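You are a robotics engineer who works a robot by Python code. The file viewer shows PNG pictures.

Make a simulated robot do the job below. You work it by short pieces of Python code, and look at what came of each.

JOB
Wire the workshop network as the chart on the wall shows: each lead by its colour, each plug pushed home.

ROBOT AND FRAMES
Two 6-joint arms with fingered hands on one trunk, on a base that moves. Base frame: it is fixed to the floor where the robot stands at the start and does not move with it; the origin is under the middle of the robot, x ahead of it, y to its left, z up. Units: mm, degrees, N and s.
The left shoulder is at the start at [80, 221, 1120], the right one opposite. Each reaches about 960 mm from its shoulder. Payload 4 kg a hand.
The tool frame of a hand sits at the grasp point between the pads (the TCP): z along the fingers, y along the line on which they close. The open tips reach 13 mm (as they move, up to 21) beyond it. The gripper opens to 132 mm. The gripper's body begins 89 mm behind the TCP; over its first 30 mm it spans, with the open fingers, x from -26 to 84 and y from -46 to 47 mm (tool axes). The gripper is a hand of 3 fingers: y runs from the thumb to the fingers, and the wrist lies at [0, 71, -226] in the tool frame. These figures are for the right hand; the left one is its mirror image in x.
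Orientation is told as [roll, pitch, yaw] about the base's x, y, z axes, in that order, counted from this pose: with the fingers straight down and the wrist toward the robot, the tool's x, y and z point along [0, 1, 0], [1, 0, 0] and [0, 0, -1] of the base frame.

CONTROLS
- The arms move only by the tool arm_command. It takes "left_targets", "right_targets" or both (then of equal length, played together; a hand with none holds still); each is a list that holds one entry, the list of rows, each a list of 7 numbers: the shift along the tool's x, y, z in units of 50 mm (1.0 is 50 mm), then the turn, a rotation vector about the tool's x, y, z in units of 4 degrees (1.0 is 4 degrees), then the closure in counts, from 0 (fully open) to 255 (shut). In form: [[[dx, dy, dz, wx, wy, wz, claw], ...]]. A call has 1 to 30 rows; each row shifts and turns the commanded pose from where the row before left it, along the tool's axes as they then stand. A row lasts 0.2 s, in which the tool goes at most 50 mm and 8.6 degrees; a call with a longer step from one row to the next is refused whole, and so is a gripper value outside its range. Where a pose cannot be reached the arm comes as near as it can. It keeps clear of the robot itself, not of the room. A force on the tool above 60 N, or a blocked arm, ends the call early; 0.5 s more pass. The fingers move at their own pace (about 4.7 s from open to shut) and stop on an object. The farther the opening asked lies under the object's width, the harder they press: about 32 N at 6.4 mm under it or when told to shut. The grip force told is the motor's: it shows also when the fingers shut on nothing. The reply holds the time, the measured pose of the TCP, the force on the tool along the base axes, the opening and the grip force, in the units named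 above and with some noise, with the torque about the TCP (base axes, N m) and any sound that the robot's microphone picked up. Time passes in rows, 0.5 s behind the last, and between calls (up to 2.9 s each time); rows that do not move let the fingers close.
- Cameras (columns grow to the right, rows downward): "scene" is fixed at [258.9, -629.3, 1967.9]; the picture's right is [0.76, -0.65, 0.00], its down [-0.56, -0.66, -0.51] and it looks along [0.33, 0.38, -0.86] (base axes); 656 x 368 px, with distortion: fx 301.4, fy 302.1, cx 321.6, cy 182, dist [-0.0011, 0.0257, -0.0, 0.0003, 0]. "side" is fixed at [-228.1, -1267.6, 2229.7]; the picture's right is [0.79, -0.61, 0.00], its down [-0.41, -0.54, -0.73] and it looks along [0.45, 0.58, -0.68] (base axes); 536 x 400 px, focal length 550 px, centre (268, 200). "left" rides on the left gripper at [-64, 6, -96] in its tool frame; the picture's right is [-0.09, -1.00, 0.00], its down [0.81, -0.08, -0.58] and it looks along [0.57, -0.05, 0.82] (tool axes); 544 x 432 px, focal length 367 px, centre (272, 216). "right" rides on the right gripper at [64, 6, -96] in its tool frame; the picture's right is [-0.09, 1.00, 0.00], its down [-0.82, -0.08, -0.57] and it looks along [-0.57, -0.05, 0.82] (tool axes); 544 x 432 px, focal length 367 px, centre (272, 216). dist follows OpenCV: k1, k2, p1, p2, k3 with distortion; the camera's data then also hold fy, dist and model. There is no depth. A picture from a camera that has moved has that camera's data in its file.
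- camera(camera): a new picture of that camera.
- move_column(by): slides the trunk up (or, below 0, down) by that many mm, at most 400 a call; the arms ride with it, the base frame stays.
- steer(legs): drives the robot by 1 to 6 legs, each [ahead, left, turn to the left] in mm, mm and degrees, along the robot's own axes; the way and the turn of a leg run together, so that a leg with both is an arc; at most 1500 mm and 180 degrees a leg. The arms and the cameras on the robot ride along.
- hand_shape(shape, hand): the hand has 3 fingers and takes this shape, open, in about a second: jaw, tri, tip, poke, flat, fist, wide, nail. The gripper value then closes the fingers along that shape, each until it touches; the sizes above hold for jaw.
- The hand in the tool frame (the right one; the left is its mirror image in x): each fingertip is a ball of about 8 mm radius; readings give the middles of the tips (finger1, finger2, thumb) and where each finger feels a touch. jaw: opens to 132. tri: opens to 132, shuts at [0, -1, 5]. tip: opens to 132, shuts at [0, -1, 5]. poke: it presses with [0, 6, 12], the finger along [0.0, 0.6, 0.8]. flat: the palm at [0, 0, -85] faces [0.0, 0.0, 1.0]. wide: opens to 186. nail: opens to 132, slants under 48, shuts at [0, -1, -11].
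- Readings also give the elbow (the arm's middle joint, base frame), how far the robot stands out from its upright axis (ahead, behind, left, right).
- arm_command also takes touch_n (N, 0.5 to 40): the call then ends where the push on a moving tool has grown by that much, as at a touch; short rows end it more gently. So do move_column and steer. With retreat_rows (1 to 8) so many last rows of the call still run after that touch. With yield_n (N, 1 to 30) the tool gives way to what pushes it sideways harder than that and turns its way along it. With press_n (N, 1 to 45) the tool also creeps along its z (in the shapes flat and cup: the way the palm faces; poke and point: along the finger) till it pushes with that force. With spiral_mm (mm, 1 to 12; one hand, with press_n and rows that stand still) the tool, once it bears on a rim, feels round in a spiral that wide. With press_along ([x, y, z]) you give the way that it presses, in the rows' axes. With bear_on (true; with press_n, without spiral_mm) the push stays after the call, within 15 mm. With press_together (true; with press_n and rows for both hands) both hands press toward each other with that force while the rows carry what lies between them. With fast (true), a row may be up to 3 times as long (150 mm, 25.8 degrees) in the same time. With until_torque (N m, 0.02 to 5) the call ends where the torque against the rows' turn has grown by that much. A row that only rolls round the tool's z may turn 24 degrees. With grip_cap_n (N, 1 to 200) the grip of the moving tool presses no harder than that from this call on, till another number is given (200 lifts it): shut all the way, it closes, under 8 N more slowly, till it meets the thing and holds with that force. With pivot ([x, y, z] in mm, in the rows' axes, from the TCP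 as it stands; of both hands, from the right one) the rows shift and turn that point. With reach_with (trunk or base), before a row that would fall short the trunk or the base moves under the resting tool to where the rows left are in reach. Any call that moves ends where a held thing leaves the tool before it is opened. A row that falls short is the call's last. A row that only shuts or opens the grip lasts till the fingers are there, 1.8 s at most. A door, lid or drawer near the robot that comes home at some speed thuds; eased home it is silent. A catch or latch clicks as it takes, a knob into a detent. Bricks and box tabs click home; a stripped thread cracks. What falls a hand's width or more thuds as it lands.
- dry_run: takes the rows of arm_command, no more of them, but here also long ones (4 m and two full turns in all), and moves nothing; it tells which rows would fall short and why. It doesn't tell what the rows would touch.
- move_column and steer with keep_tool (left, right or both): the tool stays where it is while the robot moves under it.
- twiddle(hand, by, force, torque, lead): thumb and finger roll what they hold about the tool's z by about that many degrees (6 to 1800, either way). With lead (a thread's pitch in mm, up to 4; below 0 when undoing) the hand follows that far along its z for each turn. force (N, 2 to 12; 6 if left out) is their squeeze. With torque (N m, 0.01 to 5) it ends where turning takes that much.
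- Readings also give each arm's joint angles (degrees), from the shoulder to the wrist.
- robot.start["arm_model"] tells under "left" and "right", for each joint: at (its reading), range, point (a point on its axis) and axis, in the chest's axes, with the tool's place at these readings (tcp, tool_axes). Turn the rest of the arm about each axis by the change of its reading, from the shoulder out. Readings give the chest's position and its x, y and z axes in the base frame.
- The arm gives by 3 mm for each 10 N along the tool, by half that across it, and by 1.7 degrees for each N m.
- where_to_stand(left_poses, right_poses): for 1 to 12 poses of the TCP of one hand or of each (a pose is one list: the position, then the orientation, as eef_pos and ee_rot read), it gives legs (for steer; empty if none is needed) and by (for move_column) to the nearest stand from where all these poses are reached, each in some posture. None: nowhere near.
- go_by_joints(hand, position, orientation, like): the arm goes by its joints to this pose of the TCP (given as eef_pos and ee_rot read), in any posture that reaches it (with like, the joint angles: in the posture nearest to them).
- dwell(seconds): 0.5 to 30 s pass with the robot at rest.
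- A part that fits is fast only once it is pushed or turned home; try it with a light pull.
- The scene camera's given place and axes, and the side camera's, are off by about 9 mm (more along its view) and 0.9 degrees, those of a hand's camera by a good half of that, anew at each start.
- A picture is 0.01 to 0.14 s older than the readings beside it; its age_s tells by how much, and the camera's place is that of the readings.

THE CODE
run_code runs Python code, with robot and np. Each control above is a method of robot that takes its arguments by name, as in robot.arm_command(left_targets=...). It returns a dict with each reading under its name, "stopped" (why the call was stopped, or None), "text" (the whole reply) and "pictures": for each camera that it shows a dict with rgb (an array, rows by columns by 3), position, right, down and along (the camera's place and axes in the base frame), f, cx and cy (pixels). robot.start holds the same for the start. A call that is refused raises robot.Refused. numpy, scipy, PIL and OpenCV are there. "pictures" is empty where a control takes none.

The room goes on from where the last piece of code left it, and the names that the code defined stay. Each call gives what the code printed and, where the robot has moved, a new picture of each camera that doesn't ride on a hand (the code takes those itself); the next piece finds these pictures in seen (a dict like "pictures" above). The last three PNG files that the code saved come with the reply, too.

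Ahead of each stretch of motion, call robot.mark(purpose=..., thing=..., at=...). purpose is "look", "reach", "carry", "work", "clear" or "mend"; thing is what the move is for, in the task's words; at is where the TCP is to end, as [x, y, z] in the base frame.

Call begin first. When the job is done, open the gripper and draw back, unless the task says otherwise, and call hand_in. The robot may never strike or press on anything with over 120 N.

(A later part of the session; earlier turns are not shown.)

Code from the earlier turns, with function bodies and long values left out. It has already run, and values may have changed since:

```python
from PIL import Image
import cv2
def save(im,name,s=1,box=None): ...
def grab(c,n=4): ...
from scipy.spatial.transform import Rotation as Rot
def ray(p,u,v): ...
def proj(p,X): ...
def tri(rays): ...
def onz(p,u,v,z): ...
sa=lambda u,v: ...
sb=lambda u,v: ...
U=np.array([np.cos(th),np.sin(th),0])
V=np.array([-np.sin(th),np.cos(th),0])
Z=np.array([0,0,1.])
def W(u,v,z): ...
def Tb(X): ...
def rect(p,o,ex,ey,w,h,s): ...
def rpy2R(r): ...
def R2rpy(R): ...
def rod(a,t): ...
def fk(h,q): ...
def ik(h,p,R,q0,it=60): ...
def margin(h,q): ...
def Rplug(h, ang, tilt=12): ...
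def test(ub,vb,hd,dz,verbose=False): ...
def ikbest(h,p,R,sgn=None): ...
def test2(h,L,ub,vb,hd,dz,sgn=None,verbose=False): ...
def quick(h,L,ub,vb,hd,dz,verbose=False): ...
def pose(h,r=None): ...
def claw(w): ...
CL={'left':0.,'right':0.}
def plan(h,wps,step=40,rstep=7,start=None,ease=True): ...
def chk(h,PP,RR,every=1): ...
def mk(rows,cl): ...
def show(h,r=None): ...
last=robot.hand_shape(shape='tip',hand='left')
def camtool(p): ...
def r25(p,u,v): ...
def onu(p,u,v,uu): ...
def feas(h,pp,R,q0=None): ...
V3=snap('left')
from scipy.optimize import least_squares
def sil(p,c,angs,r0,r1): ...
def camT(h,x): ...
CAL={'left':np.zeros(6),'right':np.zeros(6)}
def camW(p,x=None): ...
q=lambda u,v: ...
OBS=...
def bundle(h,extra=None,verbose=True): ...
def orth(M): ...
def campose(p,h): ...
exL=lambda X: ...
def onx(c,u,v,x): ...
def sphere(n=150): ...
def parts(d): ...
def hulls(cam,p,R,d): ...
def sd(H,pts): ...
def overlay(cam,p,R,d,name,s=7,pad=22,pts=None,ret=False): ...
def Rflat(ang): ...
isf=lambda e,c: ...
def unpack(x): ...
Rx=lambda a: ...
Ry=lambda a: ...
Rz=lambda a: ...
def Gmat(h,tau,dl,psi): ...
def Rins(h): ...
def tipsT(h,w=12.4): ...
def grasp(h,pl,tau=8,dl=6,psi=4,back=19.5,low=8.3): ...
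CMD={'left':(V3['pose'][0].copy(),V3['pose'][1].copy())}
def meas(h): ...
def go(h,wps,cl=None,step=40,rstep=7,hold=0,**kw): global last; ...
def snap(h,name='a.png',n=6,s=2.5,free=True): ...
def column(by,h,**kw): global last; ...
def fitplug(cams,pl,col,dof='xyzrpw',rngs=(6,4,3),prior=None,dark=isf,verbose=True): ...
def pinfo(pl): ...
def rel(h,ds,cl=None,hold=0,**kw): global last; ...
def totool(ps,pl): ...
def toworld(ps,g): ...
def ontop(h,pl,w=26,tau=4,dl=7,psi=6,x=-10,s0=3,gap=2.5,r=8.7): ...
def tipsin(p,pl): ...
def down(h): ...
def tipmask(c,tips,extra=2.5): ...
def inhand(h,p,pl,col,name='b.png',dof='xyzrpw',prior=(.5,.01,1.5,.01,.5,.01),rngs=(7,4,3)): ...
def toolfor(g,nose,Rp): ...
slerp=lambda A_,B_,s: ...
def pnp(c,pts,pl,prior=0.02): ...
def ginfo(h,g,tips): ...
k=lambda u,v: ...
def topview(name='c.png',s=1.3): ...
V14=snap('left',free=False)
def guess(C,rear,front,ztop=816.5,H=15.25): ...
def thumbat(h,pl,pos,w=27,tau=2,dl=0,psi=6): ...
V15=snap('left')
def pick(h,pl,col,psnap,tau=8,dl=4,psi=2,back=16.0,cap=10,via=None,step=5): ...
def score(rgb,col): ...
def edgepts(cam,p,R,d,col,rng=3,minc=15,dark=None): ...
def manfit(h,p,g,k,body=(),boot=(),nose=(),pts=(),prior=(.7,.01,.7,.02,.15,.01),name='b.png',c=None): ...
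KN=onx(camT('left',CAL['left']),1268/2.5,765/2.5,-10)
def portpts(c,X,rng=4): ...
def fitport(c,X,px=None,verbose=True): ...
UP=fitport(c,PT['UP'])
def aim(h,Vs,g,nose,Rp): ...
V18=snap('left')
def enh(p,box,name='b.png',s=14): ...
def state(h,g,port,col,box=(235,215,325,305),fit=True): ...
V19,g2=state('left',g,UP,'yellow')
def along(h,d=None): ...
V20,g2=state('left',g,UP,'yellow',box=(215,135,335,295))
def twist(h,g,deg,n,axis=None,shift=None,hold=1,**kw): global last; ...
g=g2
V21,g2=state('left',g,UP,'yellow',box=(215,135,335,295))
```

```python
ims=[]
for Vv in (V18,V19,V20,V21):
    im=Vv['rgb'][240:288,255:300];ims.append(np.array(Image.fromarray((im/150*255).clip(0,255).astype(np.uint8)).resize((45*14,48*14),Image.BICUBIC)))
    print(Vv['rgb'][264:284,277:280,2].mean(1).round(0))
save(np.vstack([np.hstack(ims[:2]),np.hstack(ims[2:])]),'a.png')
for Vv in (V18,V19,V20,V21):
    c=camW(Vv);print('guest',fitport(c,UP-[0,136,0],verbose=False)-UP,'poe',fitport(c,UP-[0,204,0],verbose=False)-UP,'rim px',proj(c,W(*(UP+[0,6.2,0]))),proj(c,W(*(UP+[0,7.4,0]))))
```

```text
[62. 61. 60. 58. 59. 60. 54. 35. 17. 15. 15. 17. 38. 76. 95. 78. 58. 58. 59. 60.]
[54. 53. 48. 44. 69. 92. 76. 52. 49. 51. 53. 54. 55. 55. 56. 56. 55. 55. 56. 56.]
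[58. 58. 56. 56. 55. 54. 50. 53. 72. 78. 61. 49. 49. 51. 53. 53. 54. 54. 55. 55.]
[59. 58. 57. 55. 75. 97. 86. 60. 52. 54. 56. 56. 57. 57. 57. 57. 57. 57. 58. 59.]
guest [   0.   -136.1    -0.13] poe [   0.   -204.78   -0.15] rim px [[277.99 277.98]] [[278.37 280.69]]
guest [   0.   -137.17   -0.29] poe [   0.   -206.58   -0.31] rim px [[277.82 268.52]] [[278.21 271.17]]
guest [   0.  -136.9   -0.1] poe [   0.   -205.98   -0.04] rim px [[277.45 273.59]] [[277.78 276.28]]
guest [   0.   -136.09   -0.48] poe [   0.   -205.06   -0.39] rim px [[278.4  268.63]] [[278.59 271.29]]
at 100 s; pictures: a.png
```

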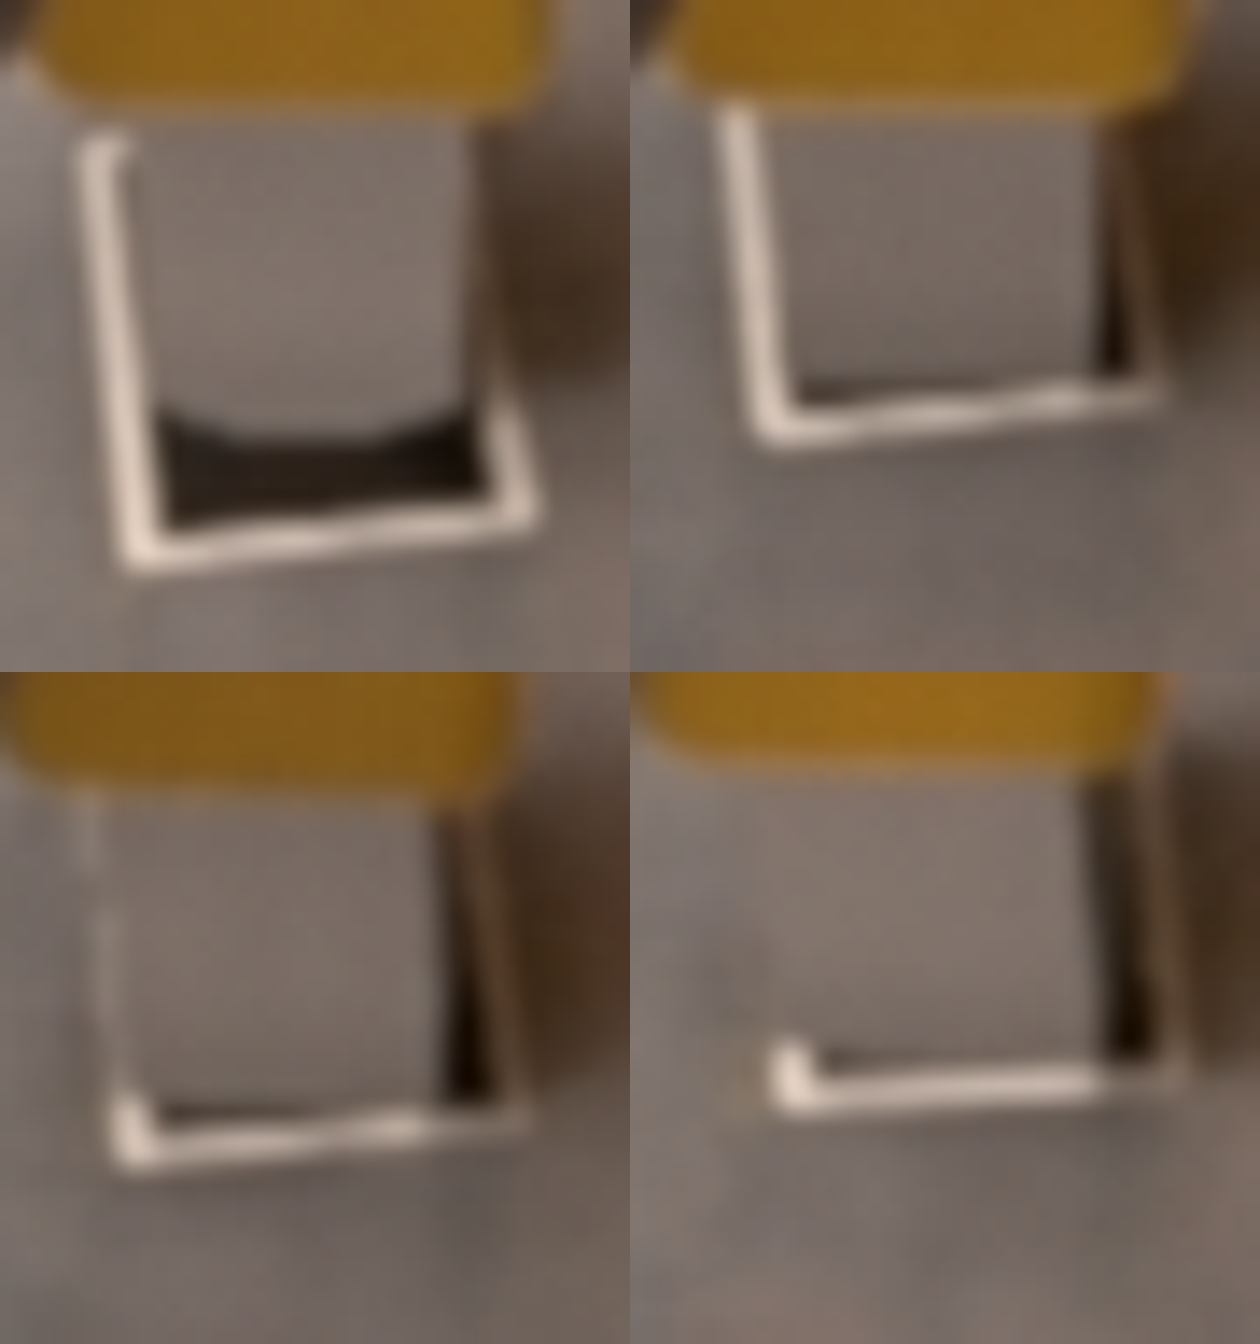

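```python
def handroll(R): z=Tb(R[:,2]);return 90-np.degrees(np.arctan2(-z[2],abs(z[1])))
print([round(handroll(v['pose'][1]),1) for v in (V18,V19,V20,V21)],handroll(CMD['left'][1]))
twist('left',g,3.5,2,shift=-0.8*Z,hold=0,grip_cap_n=5)
rel('left',[0.7*U]*9,touch_n=14)
V22,g2=state('left',g,UP,'yellow',box=(215,135,335,295));print(last['left_fingertips'])
```

```text
[np.float64(84.0), np.float64(84.0), np.float64(84.9), np.float64(87.5)] 88.06121588362909
t 100.9 stop None | uvz [798.69 272.37 850.5 ] ang 7.9 tilt 7.4 roll 81.2 F [-6.87 -0.    4.4 ] w 7.2 g 4.9
   meas-cmd [-1.02  0.18 -0.5 ] torque [ 0.02 -0.05 -0.03]
t 102.9 stop None | uvz [801.22 273.   851.4 ] ang 7.8 tilt 7.1 roll 81.5 F [-14.95   1.31   6.5 ] w 7.8 g 4.5
   meas-cmd [-5.08 -0.34  0.72]
fit xyzrpw [-0.19  1.06  0.95 -2.38 -1.29 -0.6 ] res 0.22 [84]
in hand: front [15.69 -1.56 10.65] psi,tau,delta [ 8.07  9.25 -0.77] 
tips in plug frame [[-30.4, 10.0, -0.3], [-6.9, 13.5, -4.9], [-14.4, -12.6, -4.9]]
plug front [818.18 265.43 850.89] ang -0.6 pitch -1.8 roll 83.5
nose-port [ 0.6  -0.69  0.84] touch [[-8.6, 8.8, 5.4], [10.8, 6.7, 4.7], [1.0, -5.8, 3.7]]
[]
[[-12.6, 12.7, 5.9], [11.6, 12.9, 5.2], [0.7, -11.9, 3.1]]
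at 103 s; pictures: scene, side, b.png
```

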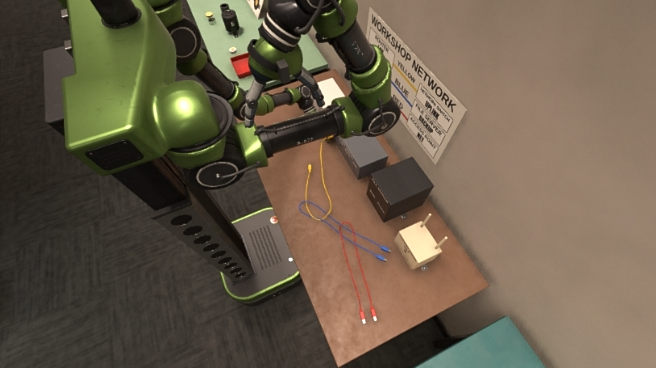

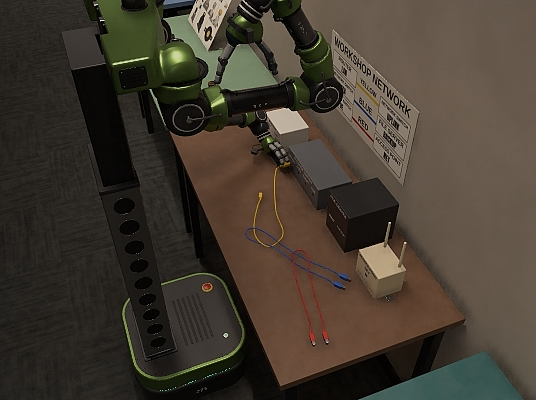

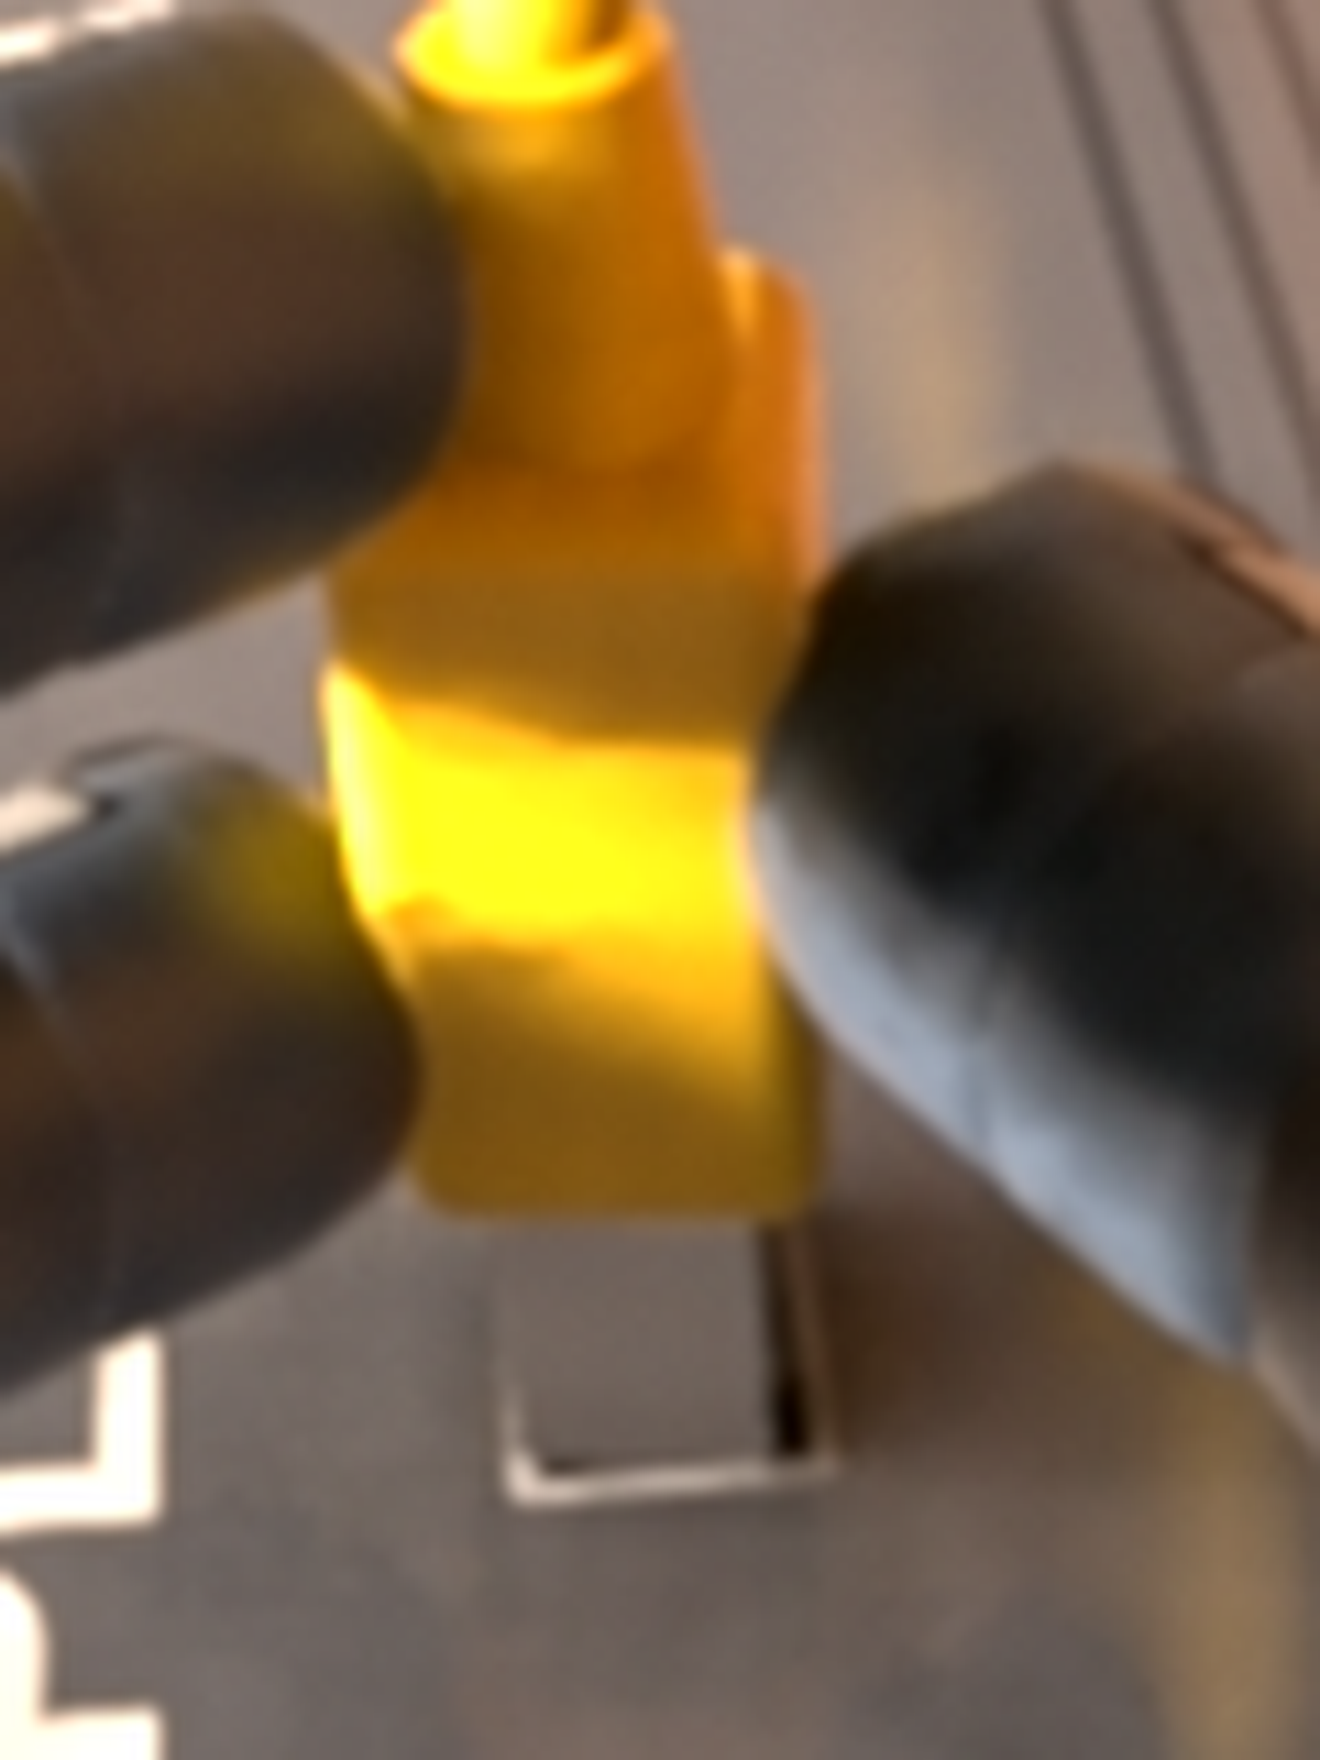

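```python
print(Tb(last['left_wrist_torque']))
def g8(p): return (p['rgb'].mean(2)).clip(0,255).astype(np.uint8)
def facepose(ref,p,uface,mask):
    cr=camW(ref);a=g8(ref);b=g8(p)
    f=cv2.goodFeaturesToTrack(a,120,0.03,3,mask=mask)[:,0]
    X=np.array([W(*onu(cr,x+.5,y+.5,uface)) for x,y in f]);c=camW(p)
    init=(proj(c,X)-.5).astype(np.float32)
    f2,st,_=cv2.calcOpticalFlowPyrLK(a,b,f,init.copy(),winSize=(13,13),maxLevel=1,flags=cv2.OPTFLOW_USE_INITIAL_FLOW)
    ok=st[:,0]>0
    un=lambda x:(p['pose'][0]+x[:3],Rot.from_rotvec(np.radians(x[3:])).as_matrix()@p['pose'][1])
    s=least_squares(lambda x:np.r_[(proj(camW(dict(p,pose=un(x))),X[ok])-.5-f2[ok]).ravel(),x[:3]*.3,x[3:]*3],np.zeros(6),loss='cauchy',f_scale=.3)
    return un(s.x),np.median(abs(s.fun)),ok.sum()
m=np.zeros((432,544),np.uint8);m[45:125,175:266]=1;m[280:342,198:238]=1
for Vv in (V18,V19,V20,V21,V22):
    ps,e,n_=facepose(V18,Vv,UP[0],m)
    c=camT('left',CAL['left']);c['rgb']=Vv['rgb']
    g0=(np.array([15.7,-2.7,9.9]),Gmat('left',9.5,-2,7).T)
    gg,_=fitplug([c],g0,'yellow','yzrpw',rngs=(4,2),dark=tipmask(c,Vv['tips']),verbose=False)
    w=toworld(ps,gg);print('hand',Tb(ps[0]),round(e,2),n_,'nose-port',Tb(w[0]+13*w[1][:,0])-UP,end=' ');pinfo(w)
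X,e=tri([ray(camW(p),*uv) for p,uv in OBS['left']['UPc']]);print(Tb(X),e)
X,e=tri([ray(camW(p),*uv) for p,uv in OBS['left']['swvent'] if p is not V3 and p is not V14]);print(Tb(X),e)
```

```text
[ 0.1   0.02 -0.06]
hand [797.15 271.93 851.14] 0.0 109 nose-port [-3.12 -1.33 -0.4 ] plug front [814.46 264.87 849.21] ang -0.9 pitch 0.2 roll 82.6
hand [800.53 273.29 851.47] 0.03 109 nose-port [ 0.26 -0.15 -0.12] plug front [817.83 266.08 849.52] ang -1.1 pitch 0.0 roll 82.9
hand [799.98 272.56 851.05] 0.05 109 nose-port [-0.38  0.11  0.03] plug front [817.2  265.9  849.88] ang 0.9 pitch -0.9 roll 80.7
hand [800.74 273.6  851.99] 0.13 109 nose-port [ 0.31 -0.24 -0.08] plug front [817.92 265.82 850.41] ang -0.3 pitch -3.7 roll 82.8
hand [801.64 273.03 850.5 ] 0.08 109 nose-port [ 1.25 -1.4   0.02] plug front [818.83 264.74 850.07] ang -0.7 pitch -1.7 roll 83.7
[830.36 273.1  844.37] [0.3, 0.4, 0.3, 0.4]
[830.44 283.38 823.14] [0.1, 0.4, 0.1, 0.4]
at 103 s; pictures: none, as the robot has not moved
```

```python
robot.mark(purpose='mend',thing='yellow lead, first plug: square it up at switch UPLINK',at=list(W(797,272,855)))
g=(np.array([15.4,-2.4,10.]),Gmat('left',9.5,-1,7).T)
def Rp(h,yaw=0,pitch=0,eps=0): return rod(Z,np.radians(yaw))@rod(V,np.radians(pitch))@Rins(h)@Rx(eps if h=='left' else -eps)
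p,R=toolfor(g,UP+[-4.5,0,0],Rp('left',3,7,2.5));print('knuckle',(p+R@KN)[2]-9.4,handroll(R))
p0,Ra=CMD['left']
go('left',[(p0-8*U+1.5*Z,Ra),(p,R)],step=5,rstep=3,grip_cap_n=8)
V23,g2=state('left',g,UP,'yellow',box=(215,135,335,295));print(last['left_fingertips'])
def nosepos(h,Vs,ref,g,col,mask,port):
    ps,e,n_=facepose(ref,Vs,port[0],mask);w=toworld(ps,g);print('hand',Tb(ps[0]),round(e,2),'handroll %.1f'%handroll(ps[1]),'nose-port',Tb(w[0]+13*w[1][:,0])-port);return ps
ps=nosepos('left',V23,V18,g2,'yellow',m,UP)
```

```text
knuckle 799.0390728222866 88.51814828699382
t 104.7 stop None | uvz [798.45 271.78 853.8 ] ang 10.9 tilt 0.8 roll 88.5 F [0.55 0.99 3.1 ] w 6.9 g 8.4
   meas-cmd [ 2.84  1.07 -0.05] [-0.14 -0.36 -1.25]
fit xyzrpw [-0.33  0.31 -0.64  0.35  2.22 -1.37] res 0.26 [81]
in hand: front [15.25 -2.34  8.82] psi,tau,delta [ 8.27  7.35 -1.64] 
tips in plug frame [[-29.1, 10.5, -0.0], [-5.0, 13.3, -3.0], [-14.1, -12.4, -2.5]]
plug front [815.53 267.14 851.4 ] ang 4.0 pitch -7.9 roll 87.0
nose-port [-2.2   2.05 -0.04] touch [[-7.9, 7.9, 7.6], [12.3, 6.7, 4.3], [0.8, -5.6, 3.6]]
[]
[[-11.8, 12.3, 5.7], [12.6, 11.6, 5.8], [0.0, -12.4, 4.0]]
hand [800.59 271.15 853.65] 0.26 handroll 88.7 nose-port [-0.47  0.31  0.  ]
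at 105 s; pictures: scene, side, b.png
```

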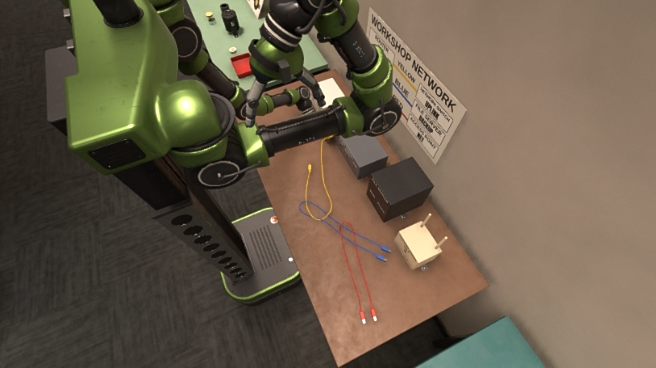

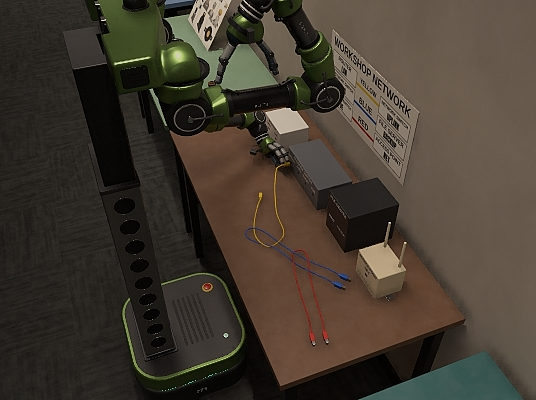

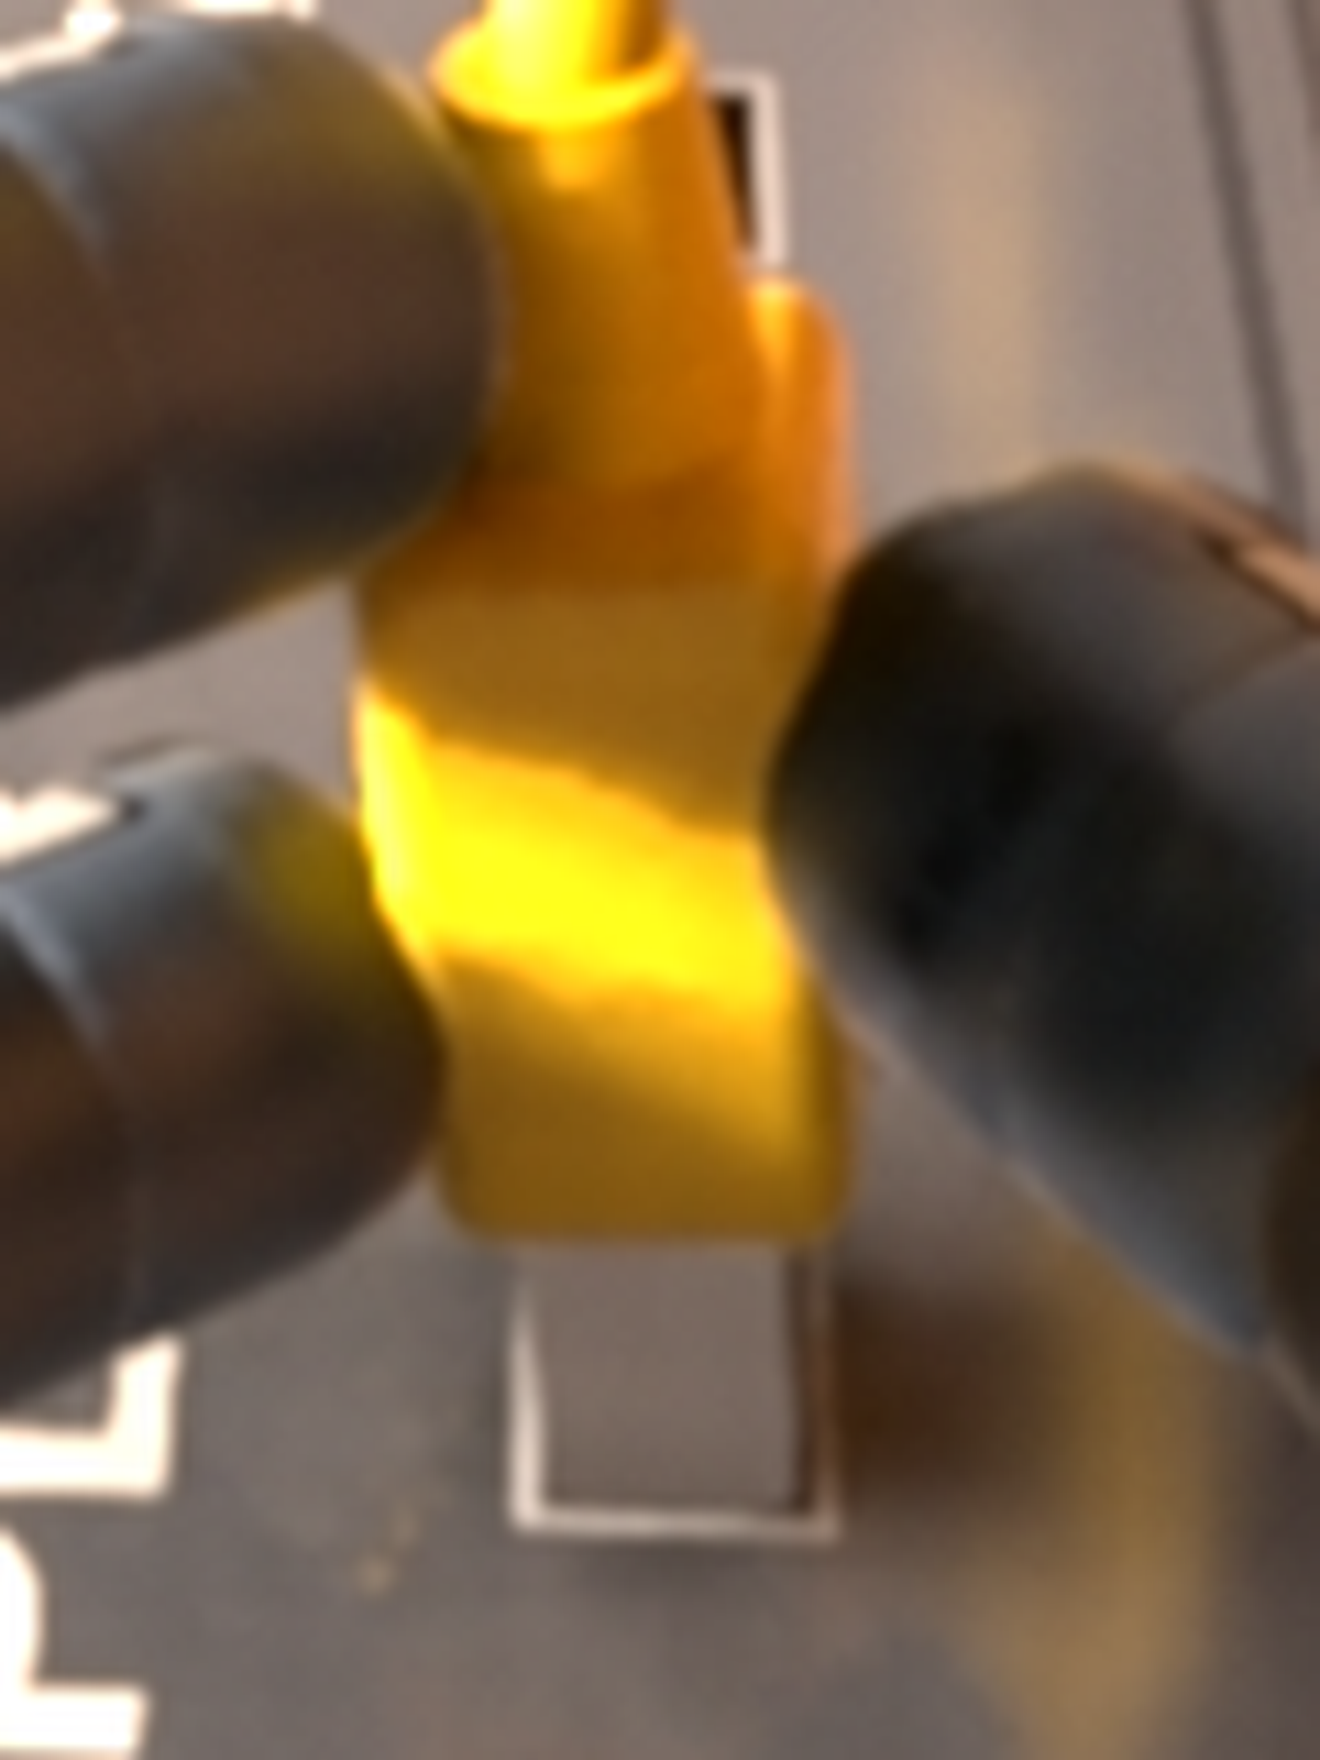

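```python
CMD['left']=(ps[0].copy(),ps[1].copy())
robot.mark(purpose='work',thing='yellow lead, first plug: push home in switch UPLINK',at=list(W(811,272,851)))
rel('left',[0.7*U]*9,touch_n=5)
g=g2
V24,g2=state('left',g,UP,'yellow',box=(215,135,335,295));print(last['left_fingertips'],Tb(last['left_wrist_torque']))
ps=nosepos('left',V24,V18,g2,'yellow',m,UP)
```

```text
t 106.8 stop stopped in row 8 (left hand): the force on the tool changed by as much as was asked; the commanded pose now lies on the row's line, as far along as the tool got | uvz [799.3  270.26 854.1 ] ang 11.0 tilt 0.5 roll 88.7 F [-1.32  0.24  0.8 ] w 6.2 g 8.7
   meas-cmd [-6.89 -0.16  0.34]
fit xyzrpw [-0.13  0.16 -0.3   0.21  0.08  1.7 ] res 0.35 [87]
in hand: front [15.24 -1.76  8.51] psi,tau,delta [ 6.55  7.3  -1.86] 
tips in plug frame [[-28.6, 10.8, 0.2], [-4.5, 12.8, -2.8], [-14.3, -12.5, -2.2]]
plug front [816.58 265.58 852.15] ang 4.1 pitch -6.5 roll 86.9
nose-port [-1.11  0.5   1.02] touch [[-8.0, 8.1, 5.6], [10.9, 5.7, 5.3], [1.0, -5.6, 4.5]]
["stopped in row 8 (left hand): the force on the tool changed by as much as was asked; the commanded pose now lies on the row's line, as far along as the tool got"]
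[[-11.8, 12.3, 5.7], [12.6, 11.6, 5.8], [0.0, -12.4, 4.0]] [ 0.05 -0.02  0.01]
hand [801.72 270.28 853.48] 0.26 handroll 88.7 nose-port [ 0.64 -0.27  0.79]
at 107 s; pictures: scene, side, b.png
```

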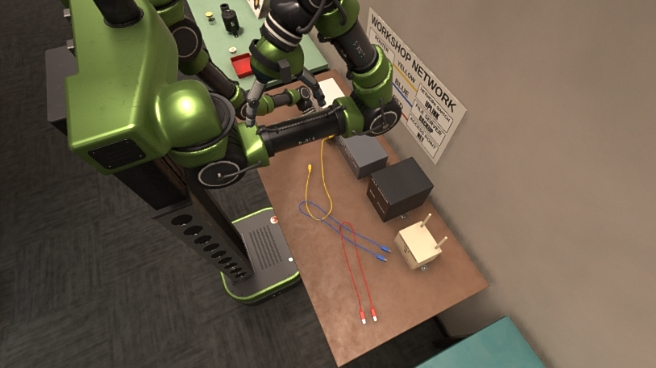

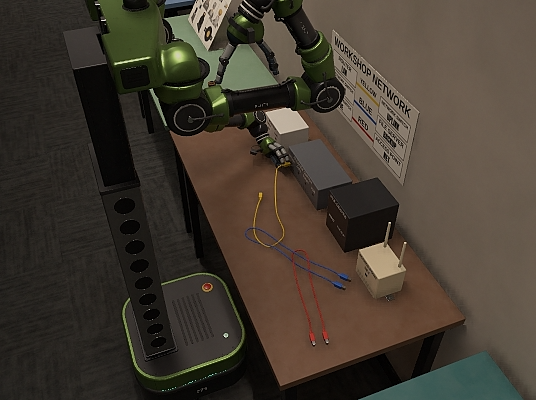

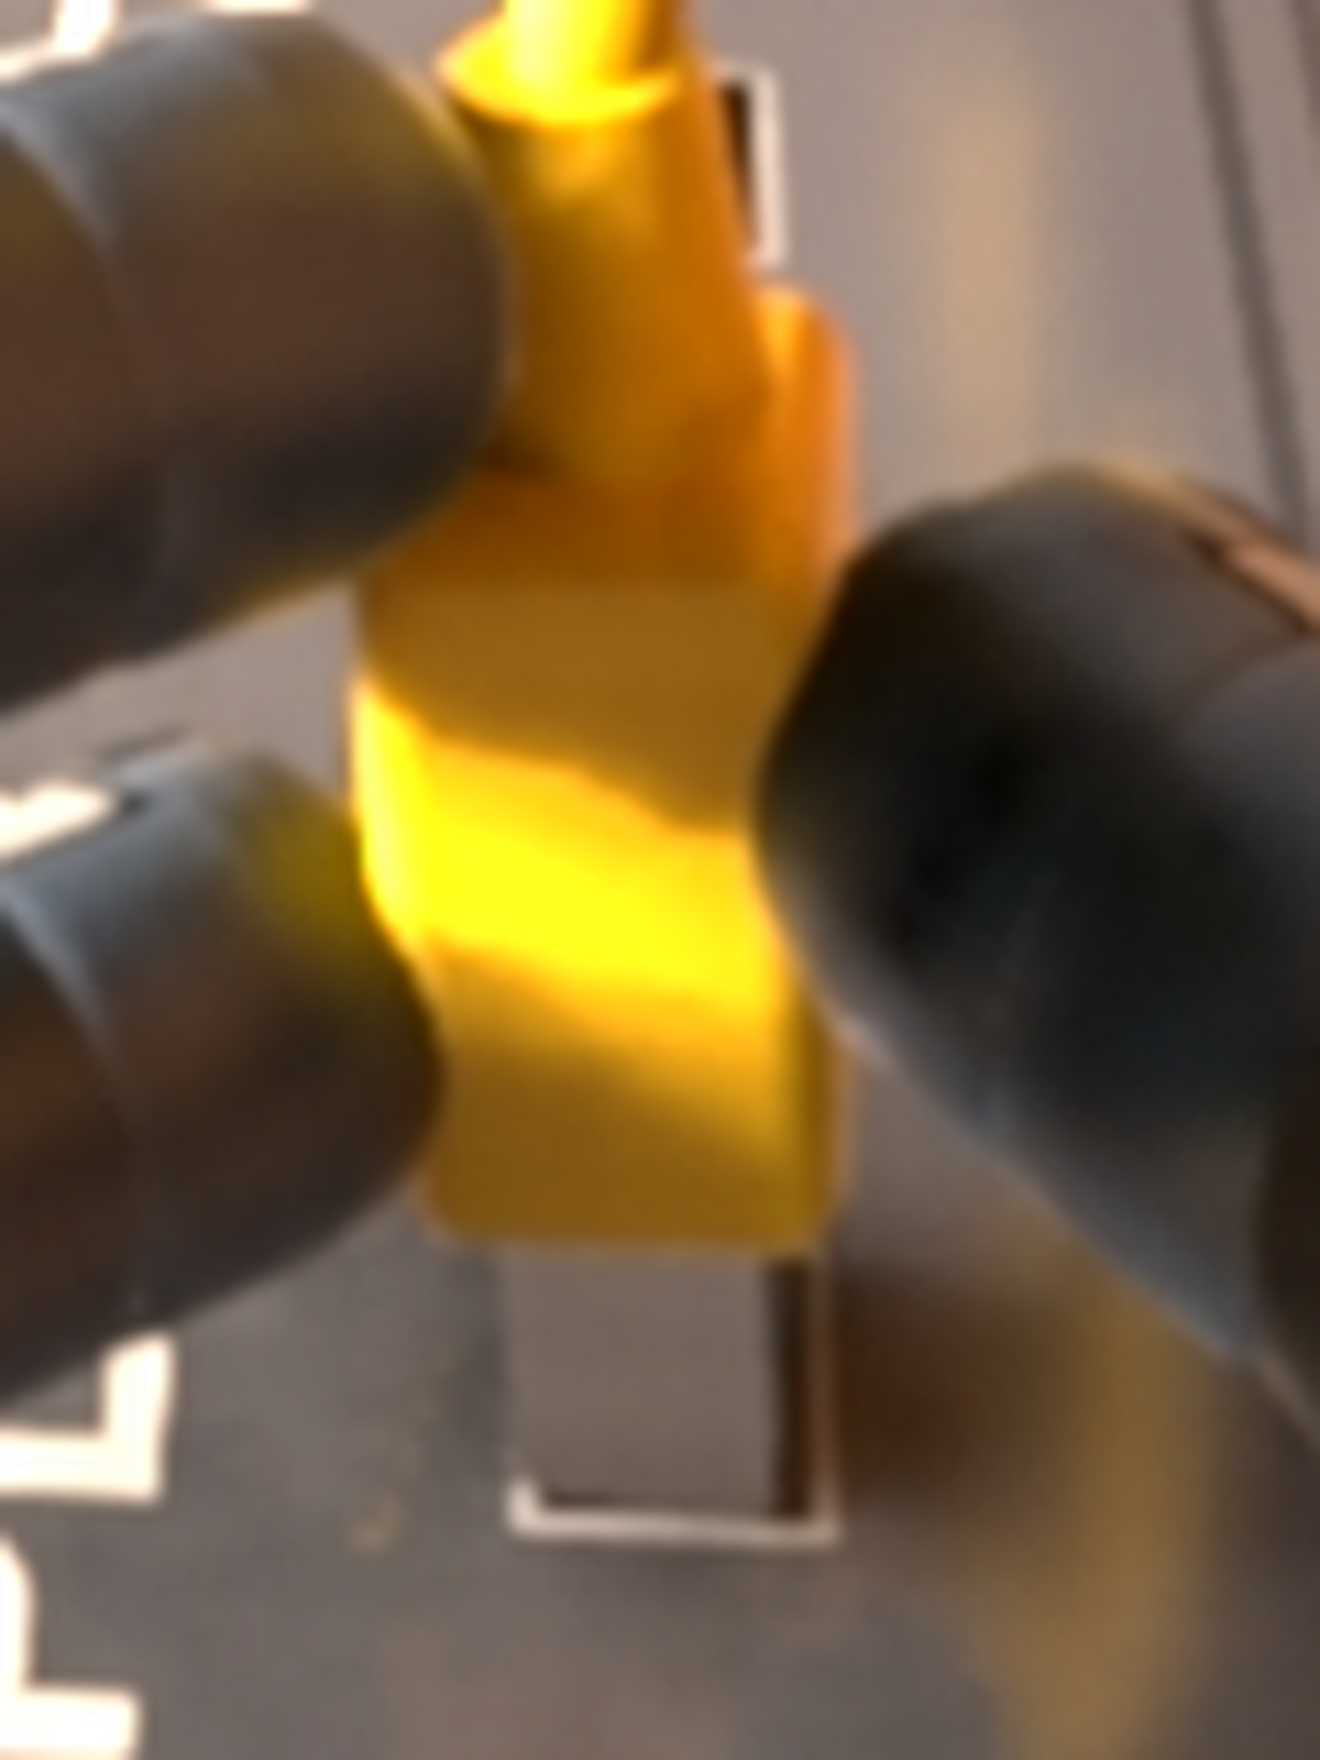

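```python
V24b=grab('left',24);V24['rgb']=V24b['rgb']
ims=[]
for Vv in (V18,V19,V22,V24):
    im=Vv['rgb'][240:288,255:300];I=np.array(Image.fromarray((im/130*255).clip(0,255).astype(np.uint8)).resize((45*14,48*14),Image.NEAREST));ims.append(I)
save(np.vstack([np.hstack(ims[:2]),np.hstack(ims[2:])]),'a.png')
print(V24['rgb'][262:279,258:294,2].round(0).astype(int))
save(V24['rgb'],'b.png',2.5)
im=V15['rgb'][390:432,185:240];save((im/110*255).clip(0,255),'c.png',14)
```

```text
[[ 47  48  50  54  57  57  57  57  57  57  56  56  56  56  56  56  56  56  56  56  56  56  56  56  56  55  49  36  20  12  18  24  22  15  14  14]
 [ 47  49  51  55  57  57  57  56  56  57  56  56  56  56  56  56  56  56  56  56  56  55  55  55  56  55  50  37  21  13  18  24  22  16  14  14]
 [ 48  48  51  55  56  56  56  56  56  56  55  56  55  55  55  55  55  56  55  55  55  55  55  55  55  55  52  38  21  13  18  25  23  16  14  15]
 [ 48  48  51  54  55  55  55  55  55  55  55  54  54  54  54  54  55  55  55  54  54  54  54  54  55  55  51  38  20  13  18  26  24  17  14  16]
 [ 50  50  53  57  56  55  54  54  54  54  54  54  53  54  54  54  54  54  54  54  54  54  54  54  54  55  50  36  19  13  18  26  26  19  16  17]
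 [ 50  50  54  59  57  54  53  53  53  53  53  53  53  52  53  53  53  53  53  53  53  53  53  53  54  54  49  34  18  13  18  27  28  20  17  18]
 [ 51  51  53  58  58  54  52  53  53  53  53  53  52  52  52  52  52  53  52  52  52  52  53  52  53  53  48  32  17  13  19  29  30  22  18  19]
 [ 54  53  55  66  72  63  52  51  53  53  53  52  52  52  52  52  52  52  52  52  52  51  52  52  52  53  47  31  17  14  22  34  35  26  21  22]
 [ 57  56  61  80  93  77  53  44  46  47  47  47  48  49  50  51  51  51  51  51  51  50  50  51  51  52  47  32  19  15  24  39  40  30  24  24]
 [ 57  57  63  88 104  89  57  40  39  40  40  41  44  46  47  49  49  49  49  48  48  49  49  49  50  49  44  31  18  15  27  43  46  35  28  29]
 [ 56  56  63  89 108 100  82  73  71  71  70  69  69  67  66  65  64  62  60  57  56  56  55  54  53  50  43  32  23  22  34  50  53  41  34  35]
 [ 56  57  62  82 100 103 100  98  98  96  95  94  93  91  89  87  85  83  80  77  74  72  72  70  68  66  61  55  50  49  56  65  63  50  40  40]
 [ 58  59  60  66  76  80  82  82  81  80  80  81  82  81  80  79  78  78  78  76  75  75  76  77  77  78  77  74  70  69  72  74  68  54  44  42]
 [ 59  60  59  58  57  58  58  57  56  54  54  56  57  58  57  57  57  58  58  58  57  58  60  61  61  64  65  64  62  62  62  62  57  49  44  44]
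 [ 59  60  59  58  56  56  55  54  52  51  50  50  50  49  48  47  46  46  45  45  45  45  46  46  46  47  49  49  49  48  48  49  48  46  46  45]
 [ 59  59  59  58  58  58  57  56  54  53  52  51  51  50  48  48  47  46  46  46  45  46  46  47  47  48  48  48  48  47  47  48  48  48  48  47]
 [ 58  58  58  58  58  58  57  56  55  54  53  52  52  51  50  49  49  48  47  47  47  47  48  49  49  50  50  50  49  49  49  50  51  50  49  49]]
at 107 s; pictures: a.png, b.png, c.png
```

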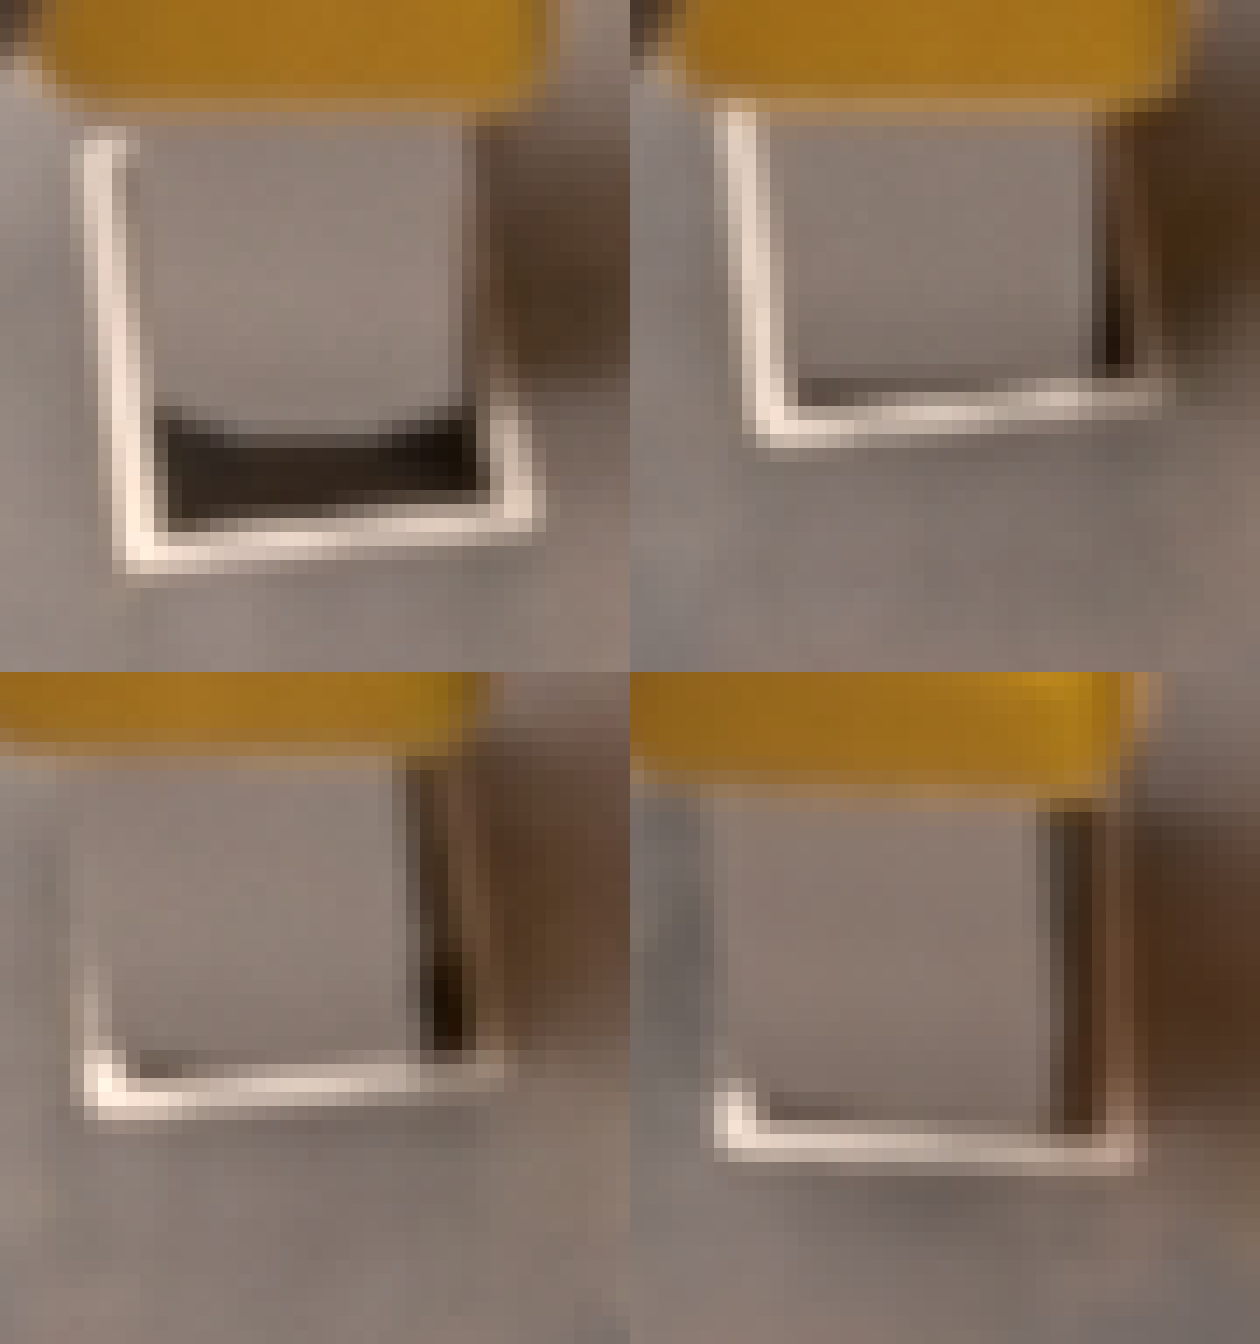

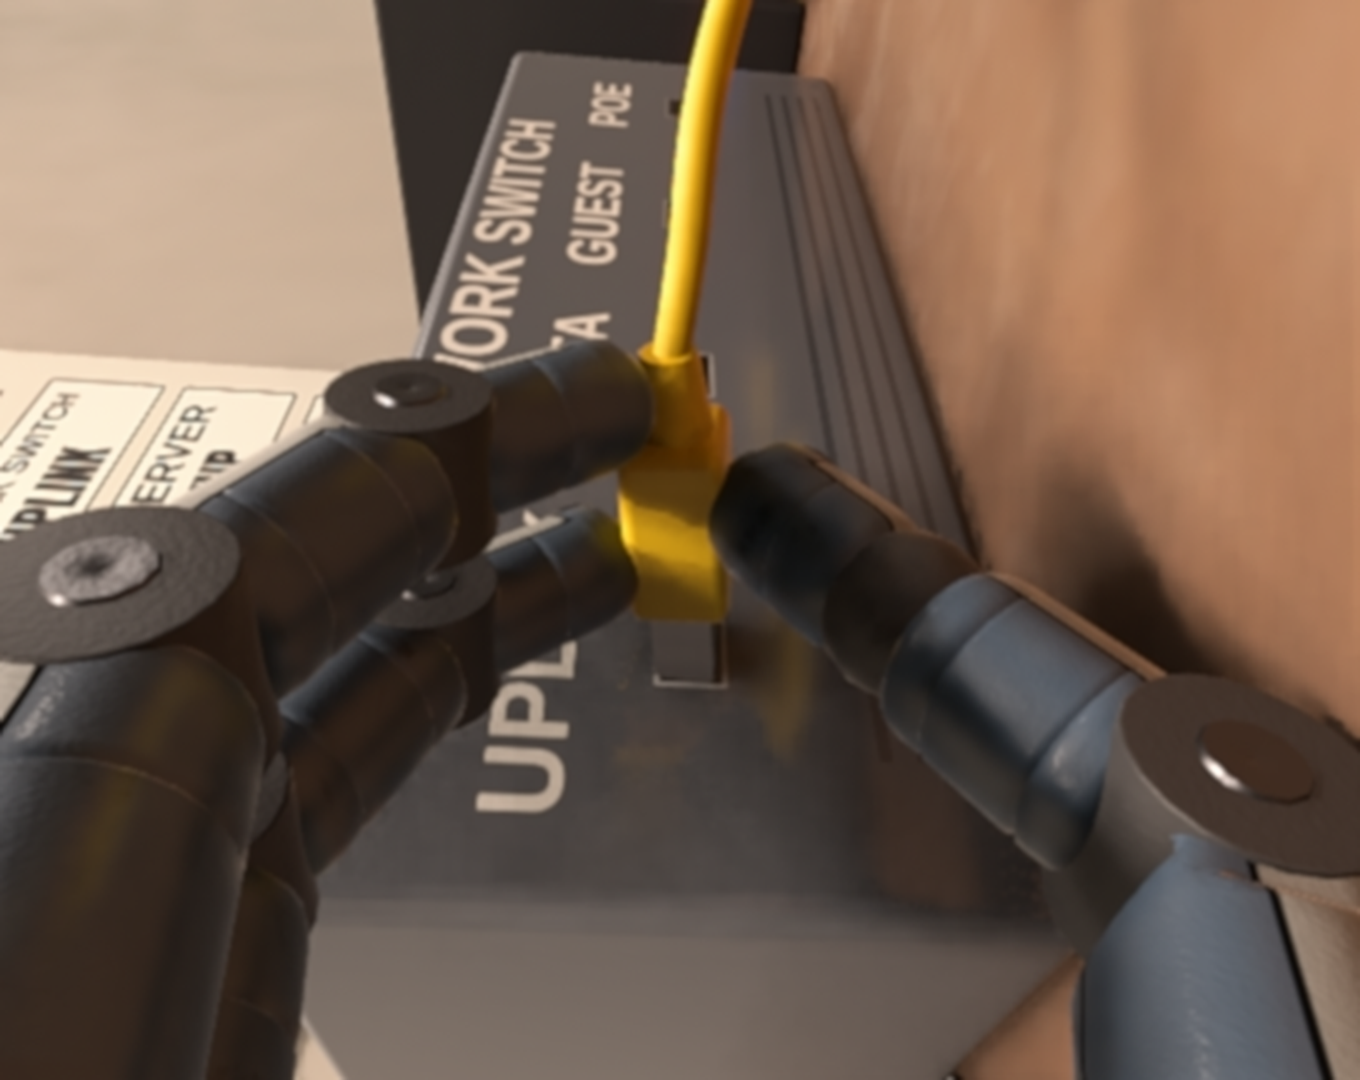

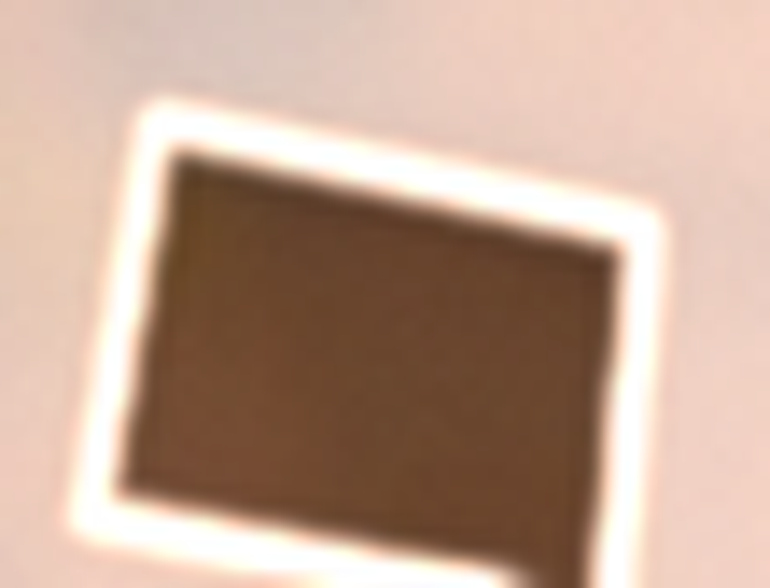

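```python
robot.mark(purpose='mend',thing='yellow lead, first plug: turn upright for switch UPLINK',at=list(W(790,263,857)))
g=(np.array([15.3,-2.2,8.8]),Gmat('left',7,-1.5,7.3).T)
p1,R1=toolfor(g,UP+[-14,0,0],Rflat(0));p0,Ra=CMD['left']
wp=[(p0-10*U+3*Z,Ra),((p0+p1)/2-9*U+5*Z,slerp(Ra,R1,.5)),(p1,R1)]
rows,PP,RR=plan('left',wp,6,7,start=CMD['left']);t=robot.dry_run(left_targets=mk(rows[:30],255))['text'];print(t)
if t.startswith('every'):
    go('left',wp,step=6,grip_cap_n=14)
    V25=snap('left');print(last['left_fingertips'],last.get('left_touch'))
    g=inhand('left',V25,g,'yellow',rngs=(4,2));w=toworld(V25['pose'],g);pinfo(w)
    X=fitport(camW(V25),UP);print(Tb(w[0]+13*w[1][:,0])-X)
```

```text
every row is in reach
left fingertips at the last pose, as now bent (base frame): [[816.0, 30.0, 849.0], [838.0, 20.0, 852.0], [836.0, 47.0, 852.0]]
t 111.0 stop None | uvz [787.75 264.84 856.6 ] ang -6.9 tilt 6.6 roll 2.0 F [ 0.62 -1.07 -1.  ] w 7.4 g 9.9
   meas-cmd [ 1.47 -0.24 -0.43] [-0.42  0.52  0.38]
[[-11.8, 12.3, 5.7], [12.3, 11.0, 5.8], [0.0, -12.2, 3.3]] [[-9.6, 7.2, 6.2], [10.7, 6.0, 5.5], [0.3, -6.2, 3.6]]
fit xyzrpw [ 0.47 -0.28  0.02  3.97  0.54 -1.41] res 0.15 [80]
in hand: front [15.7  -2.85  8.72] psi,tau,delta [ 8.22  7.   -5.54] 
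tips in plug frame [[-29.7, 10.7, -1.1], [-5.8, 12.8, -3.8], [-14.6, -12.0, -2.5]]
crop 224 114 7
plug front [804.71 266.53 849.39] ang 1.8 pitch 0.1 roll -3.6
port [830.58 266.86 849.58] size [np.float64(12.8), np.float64(8.2)]
[-12.87   0.08  -0.17]
at 111 s; pictures: scene, side, a.png, b.png
```

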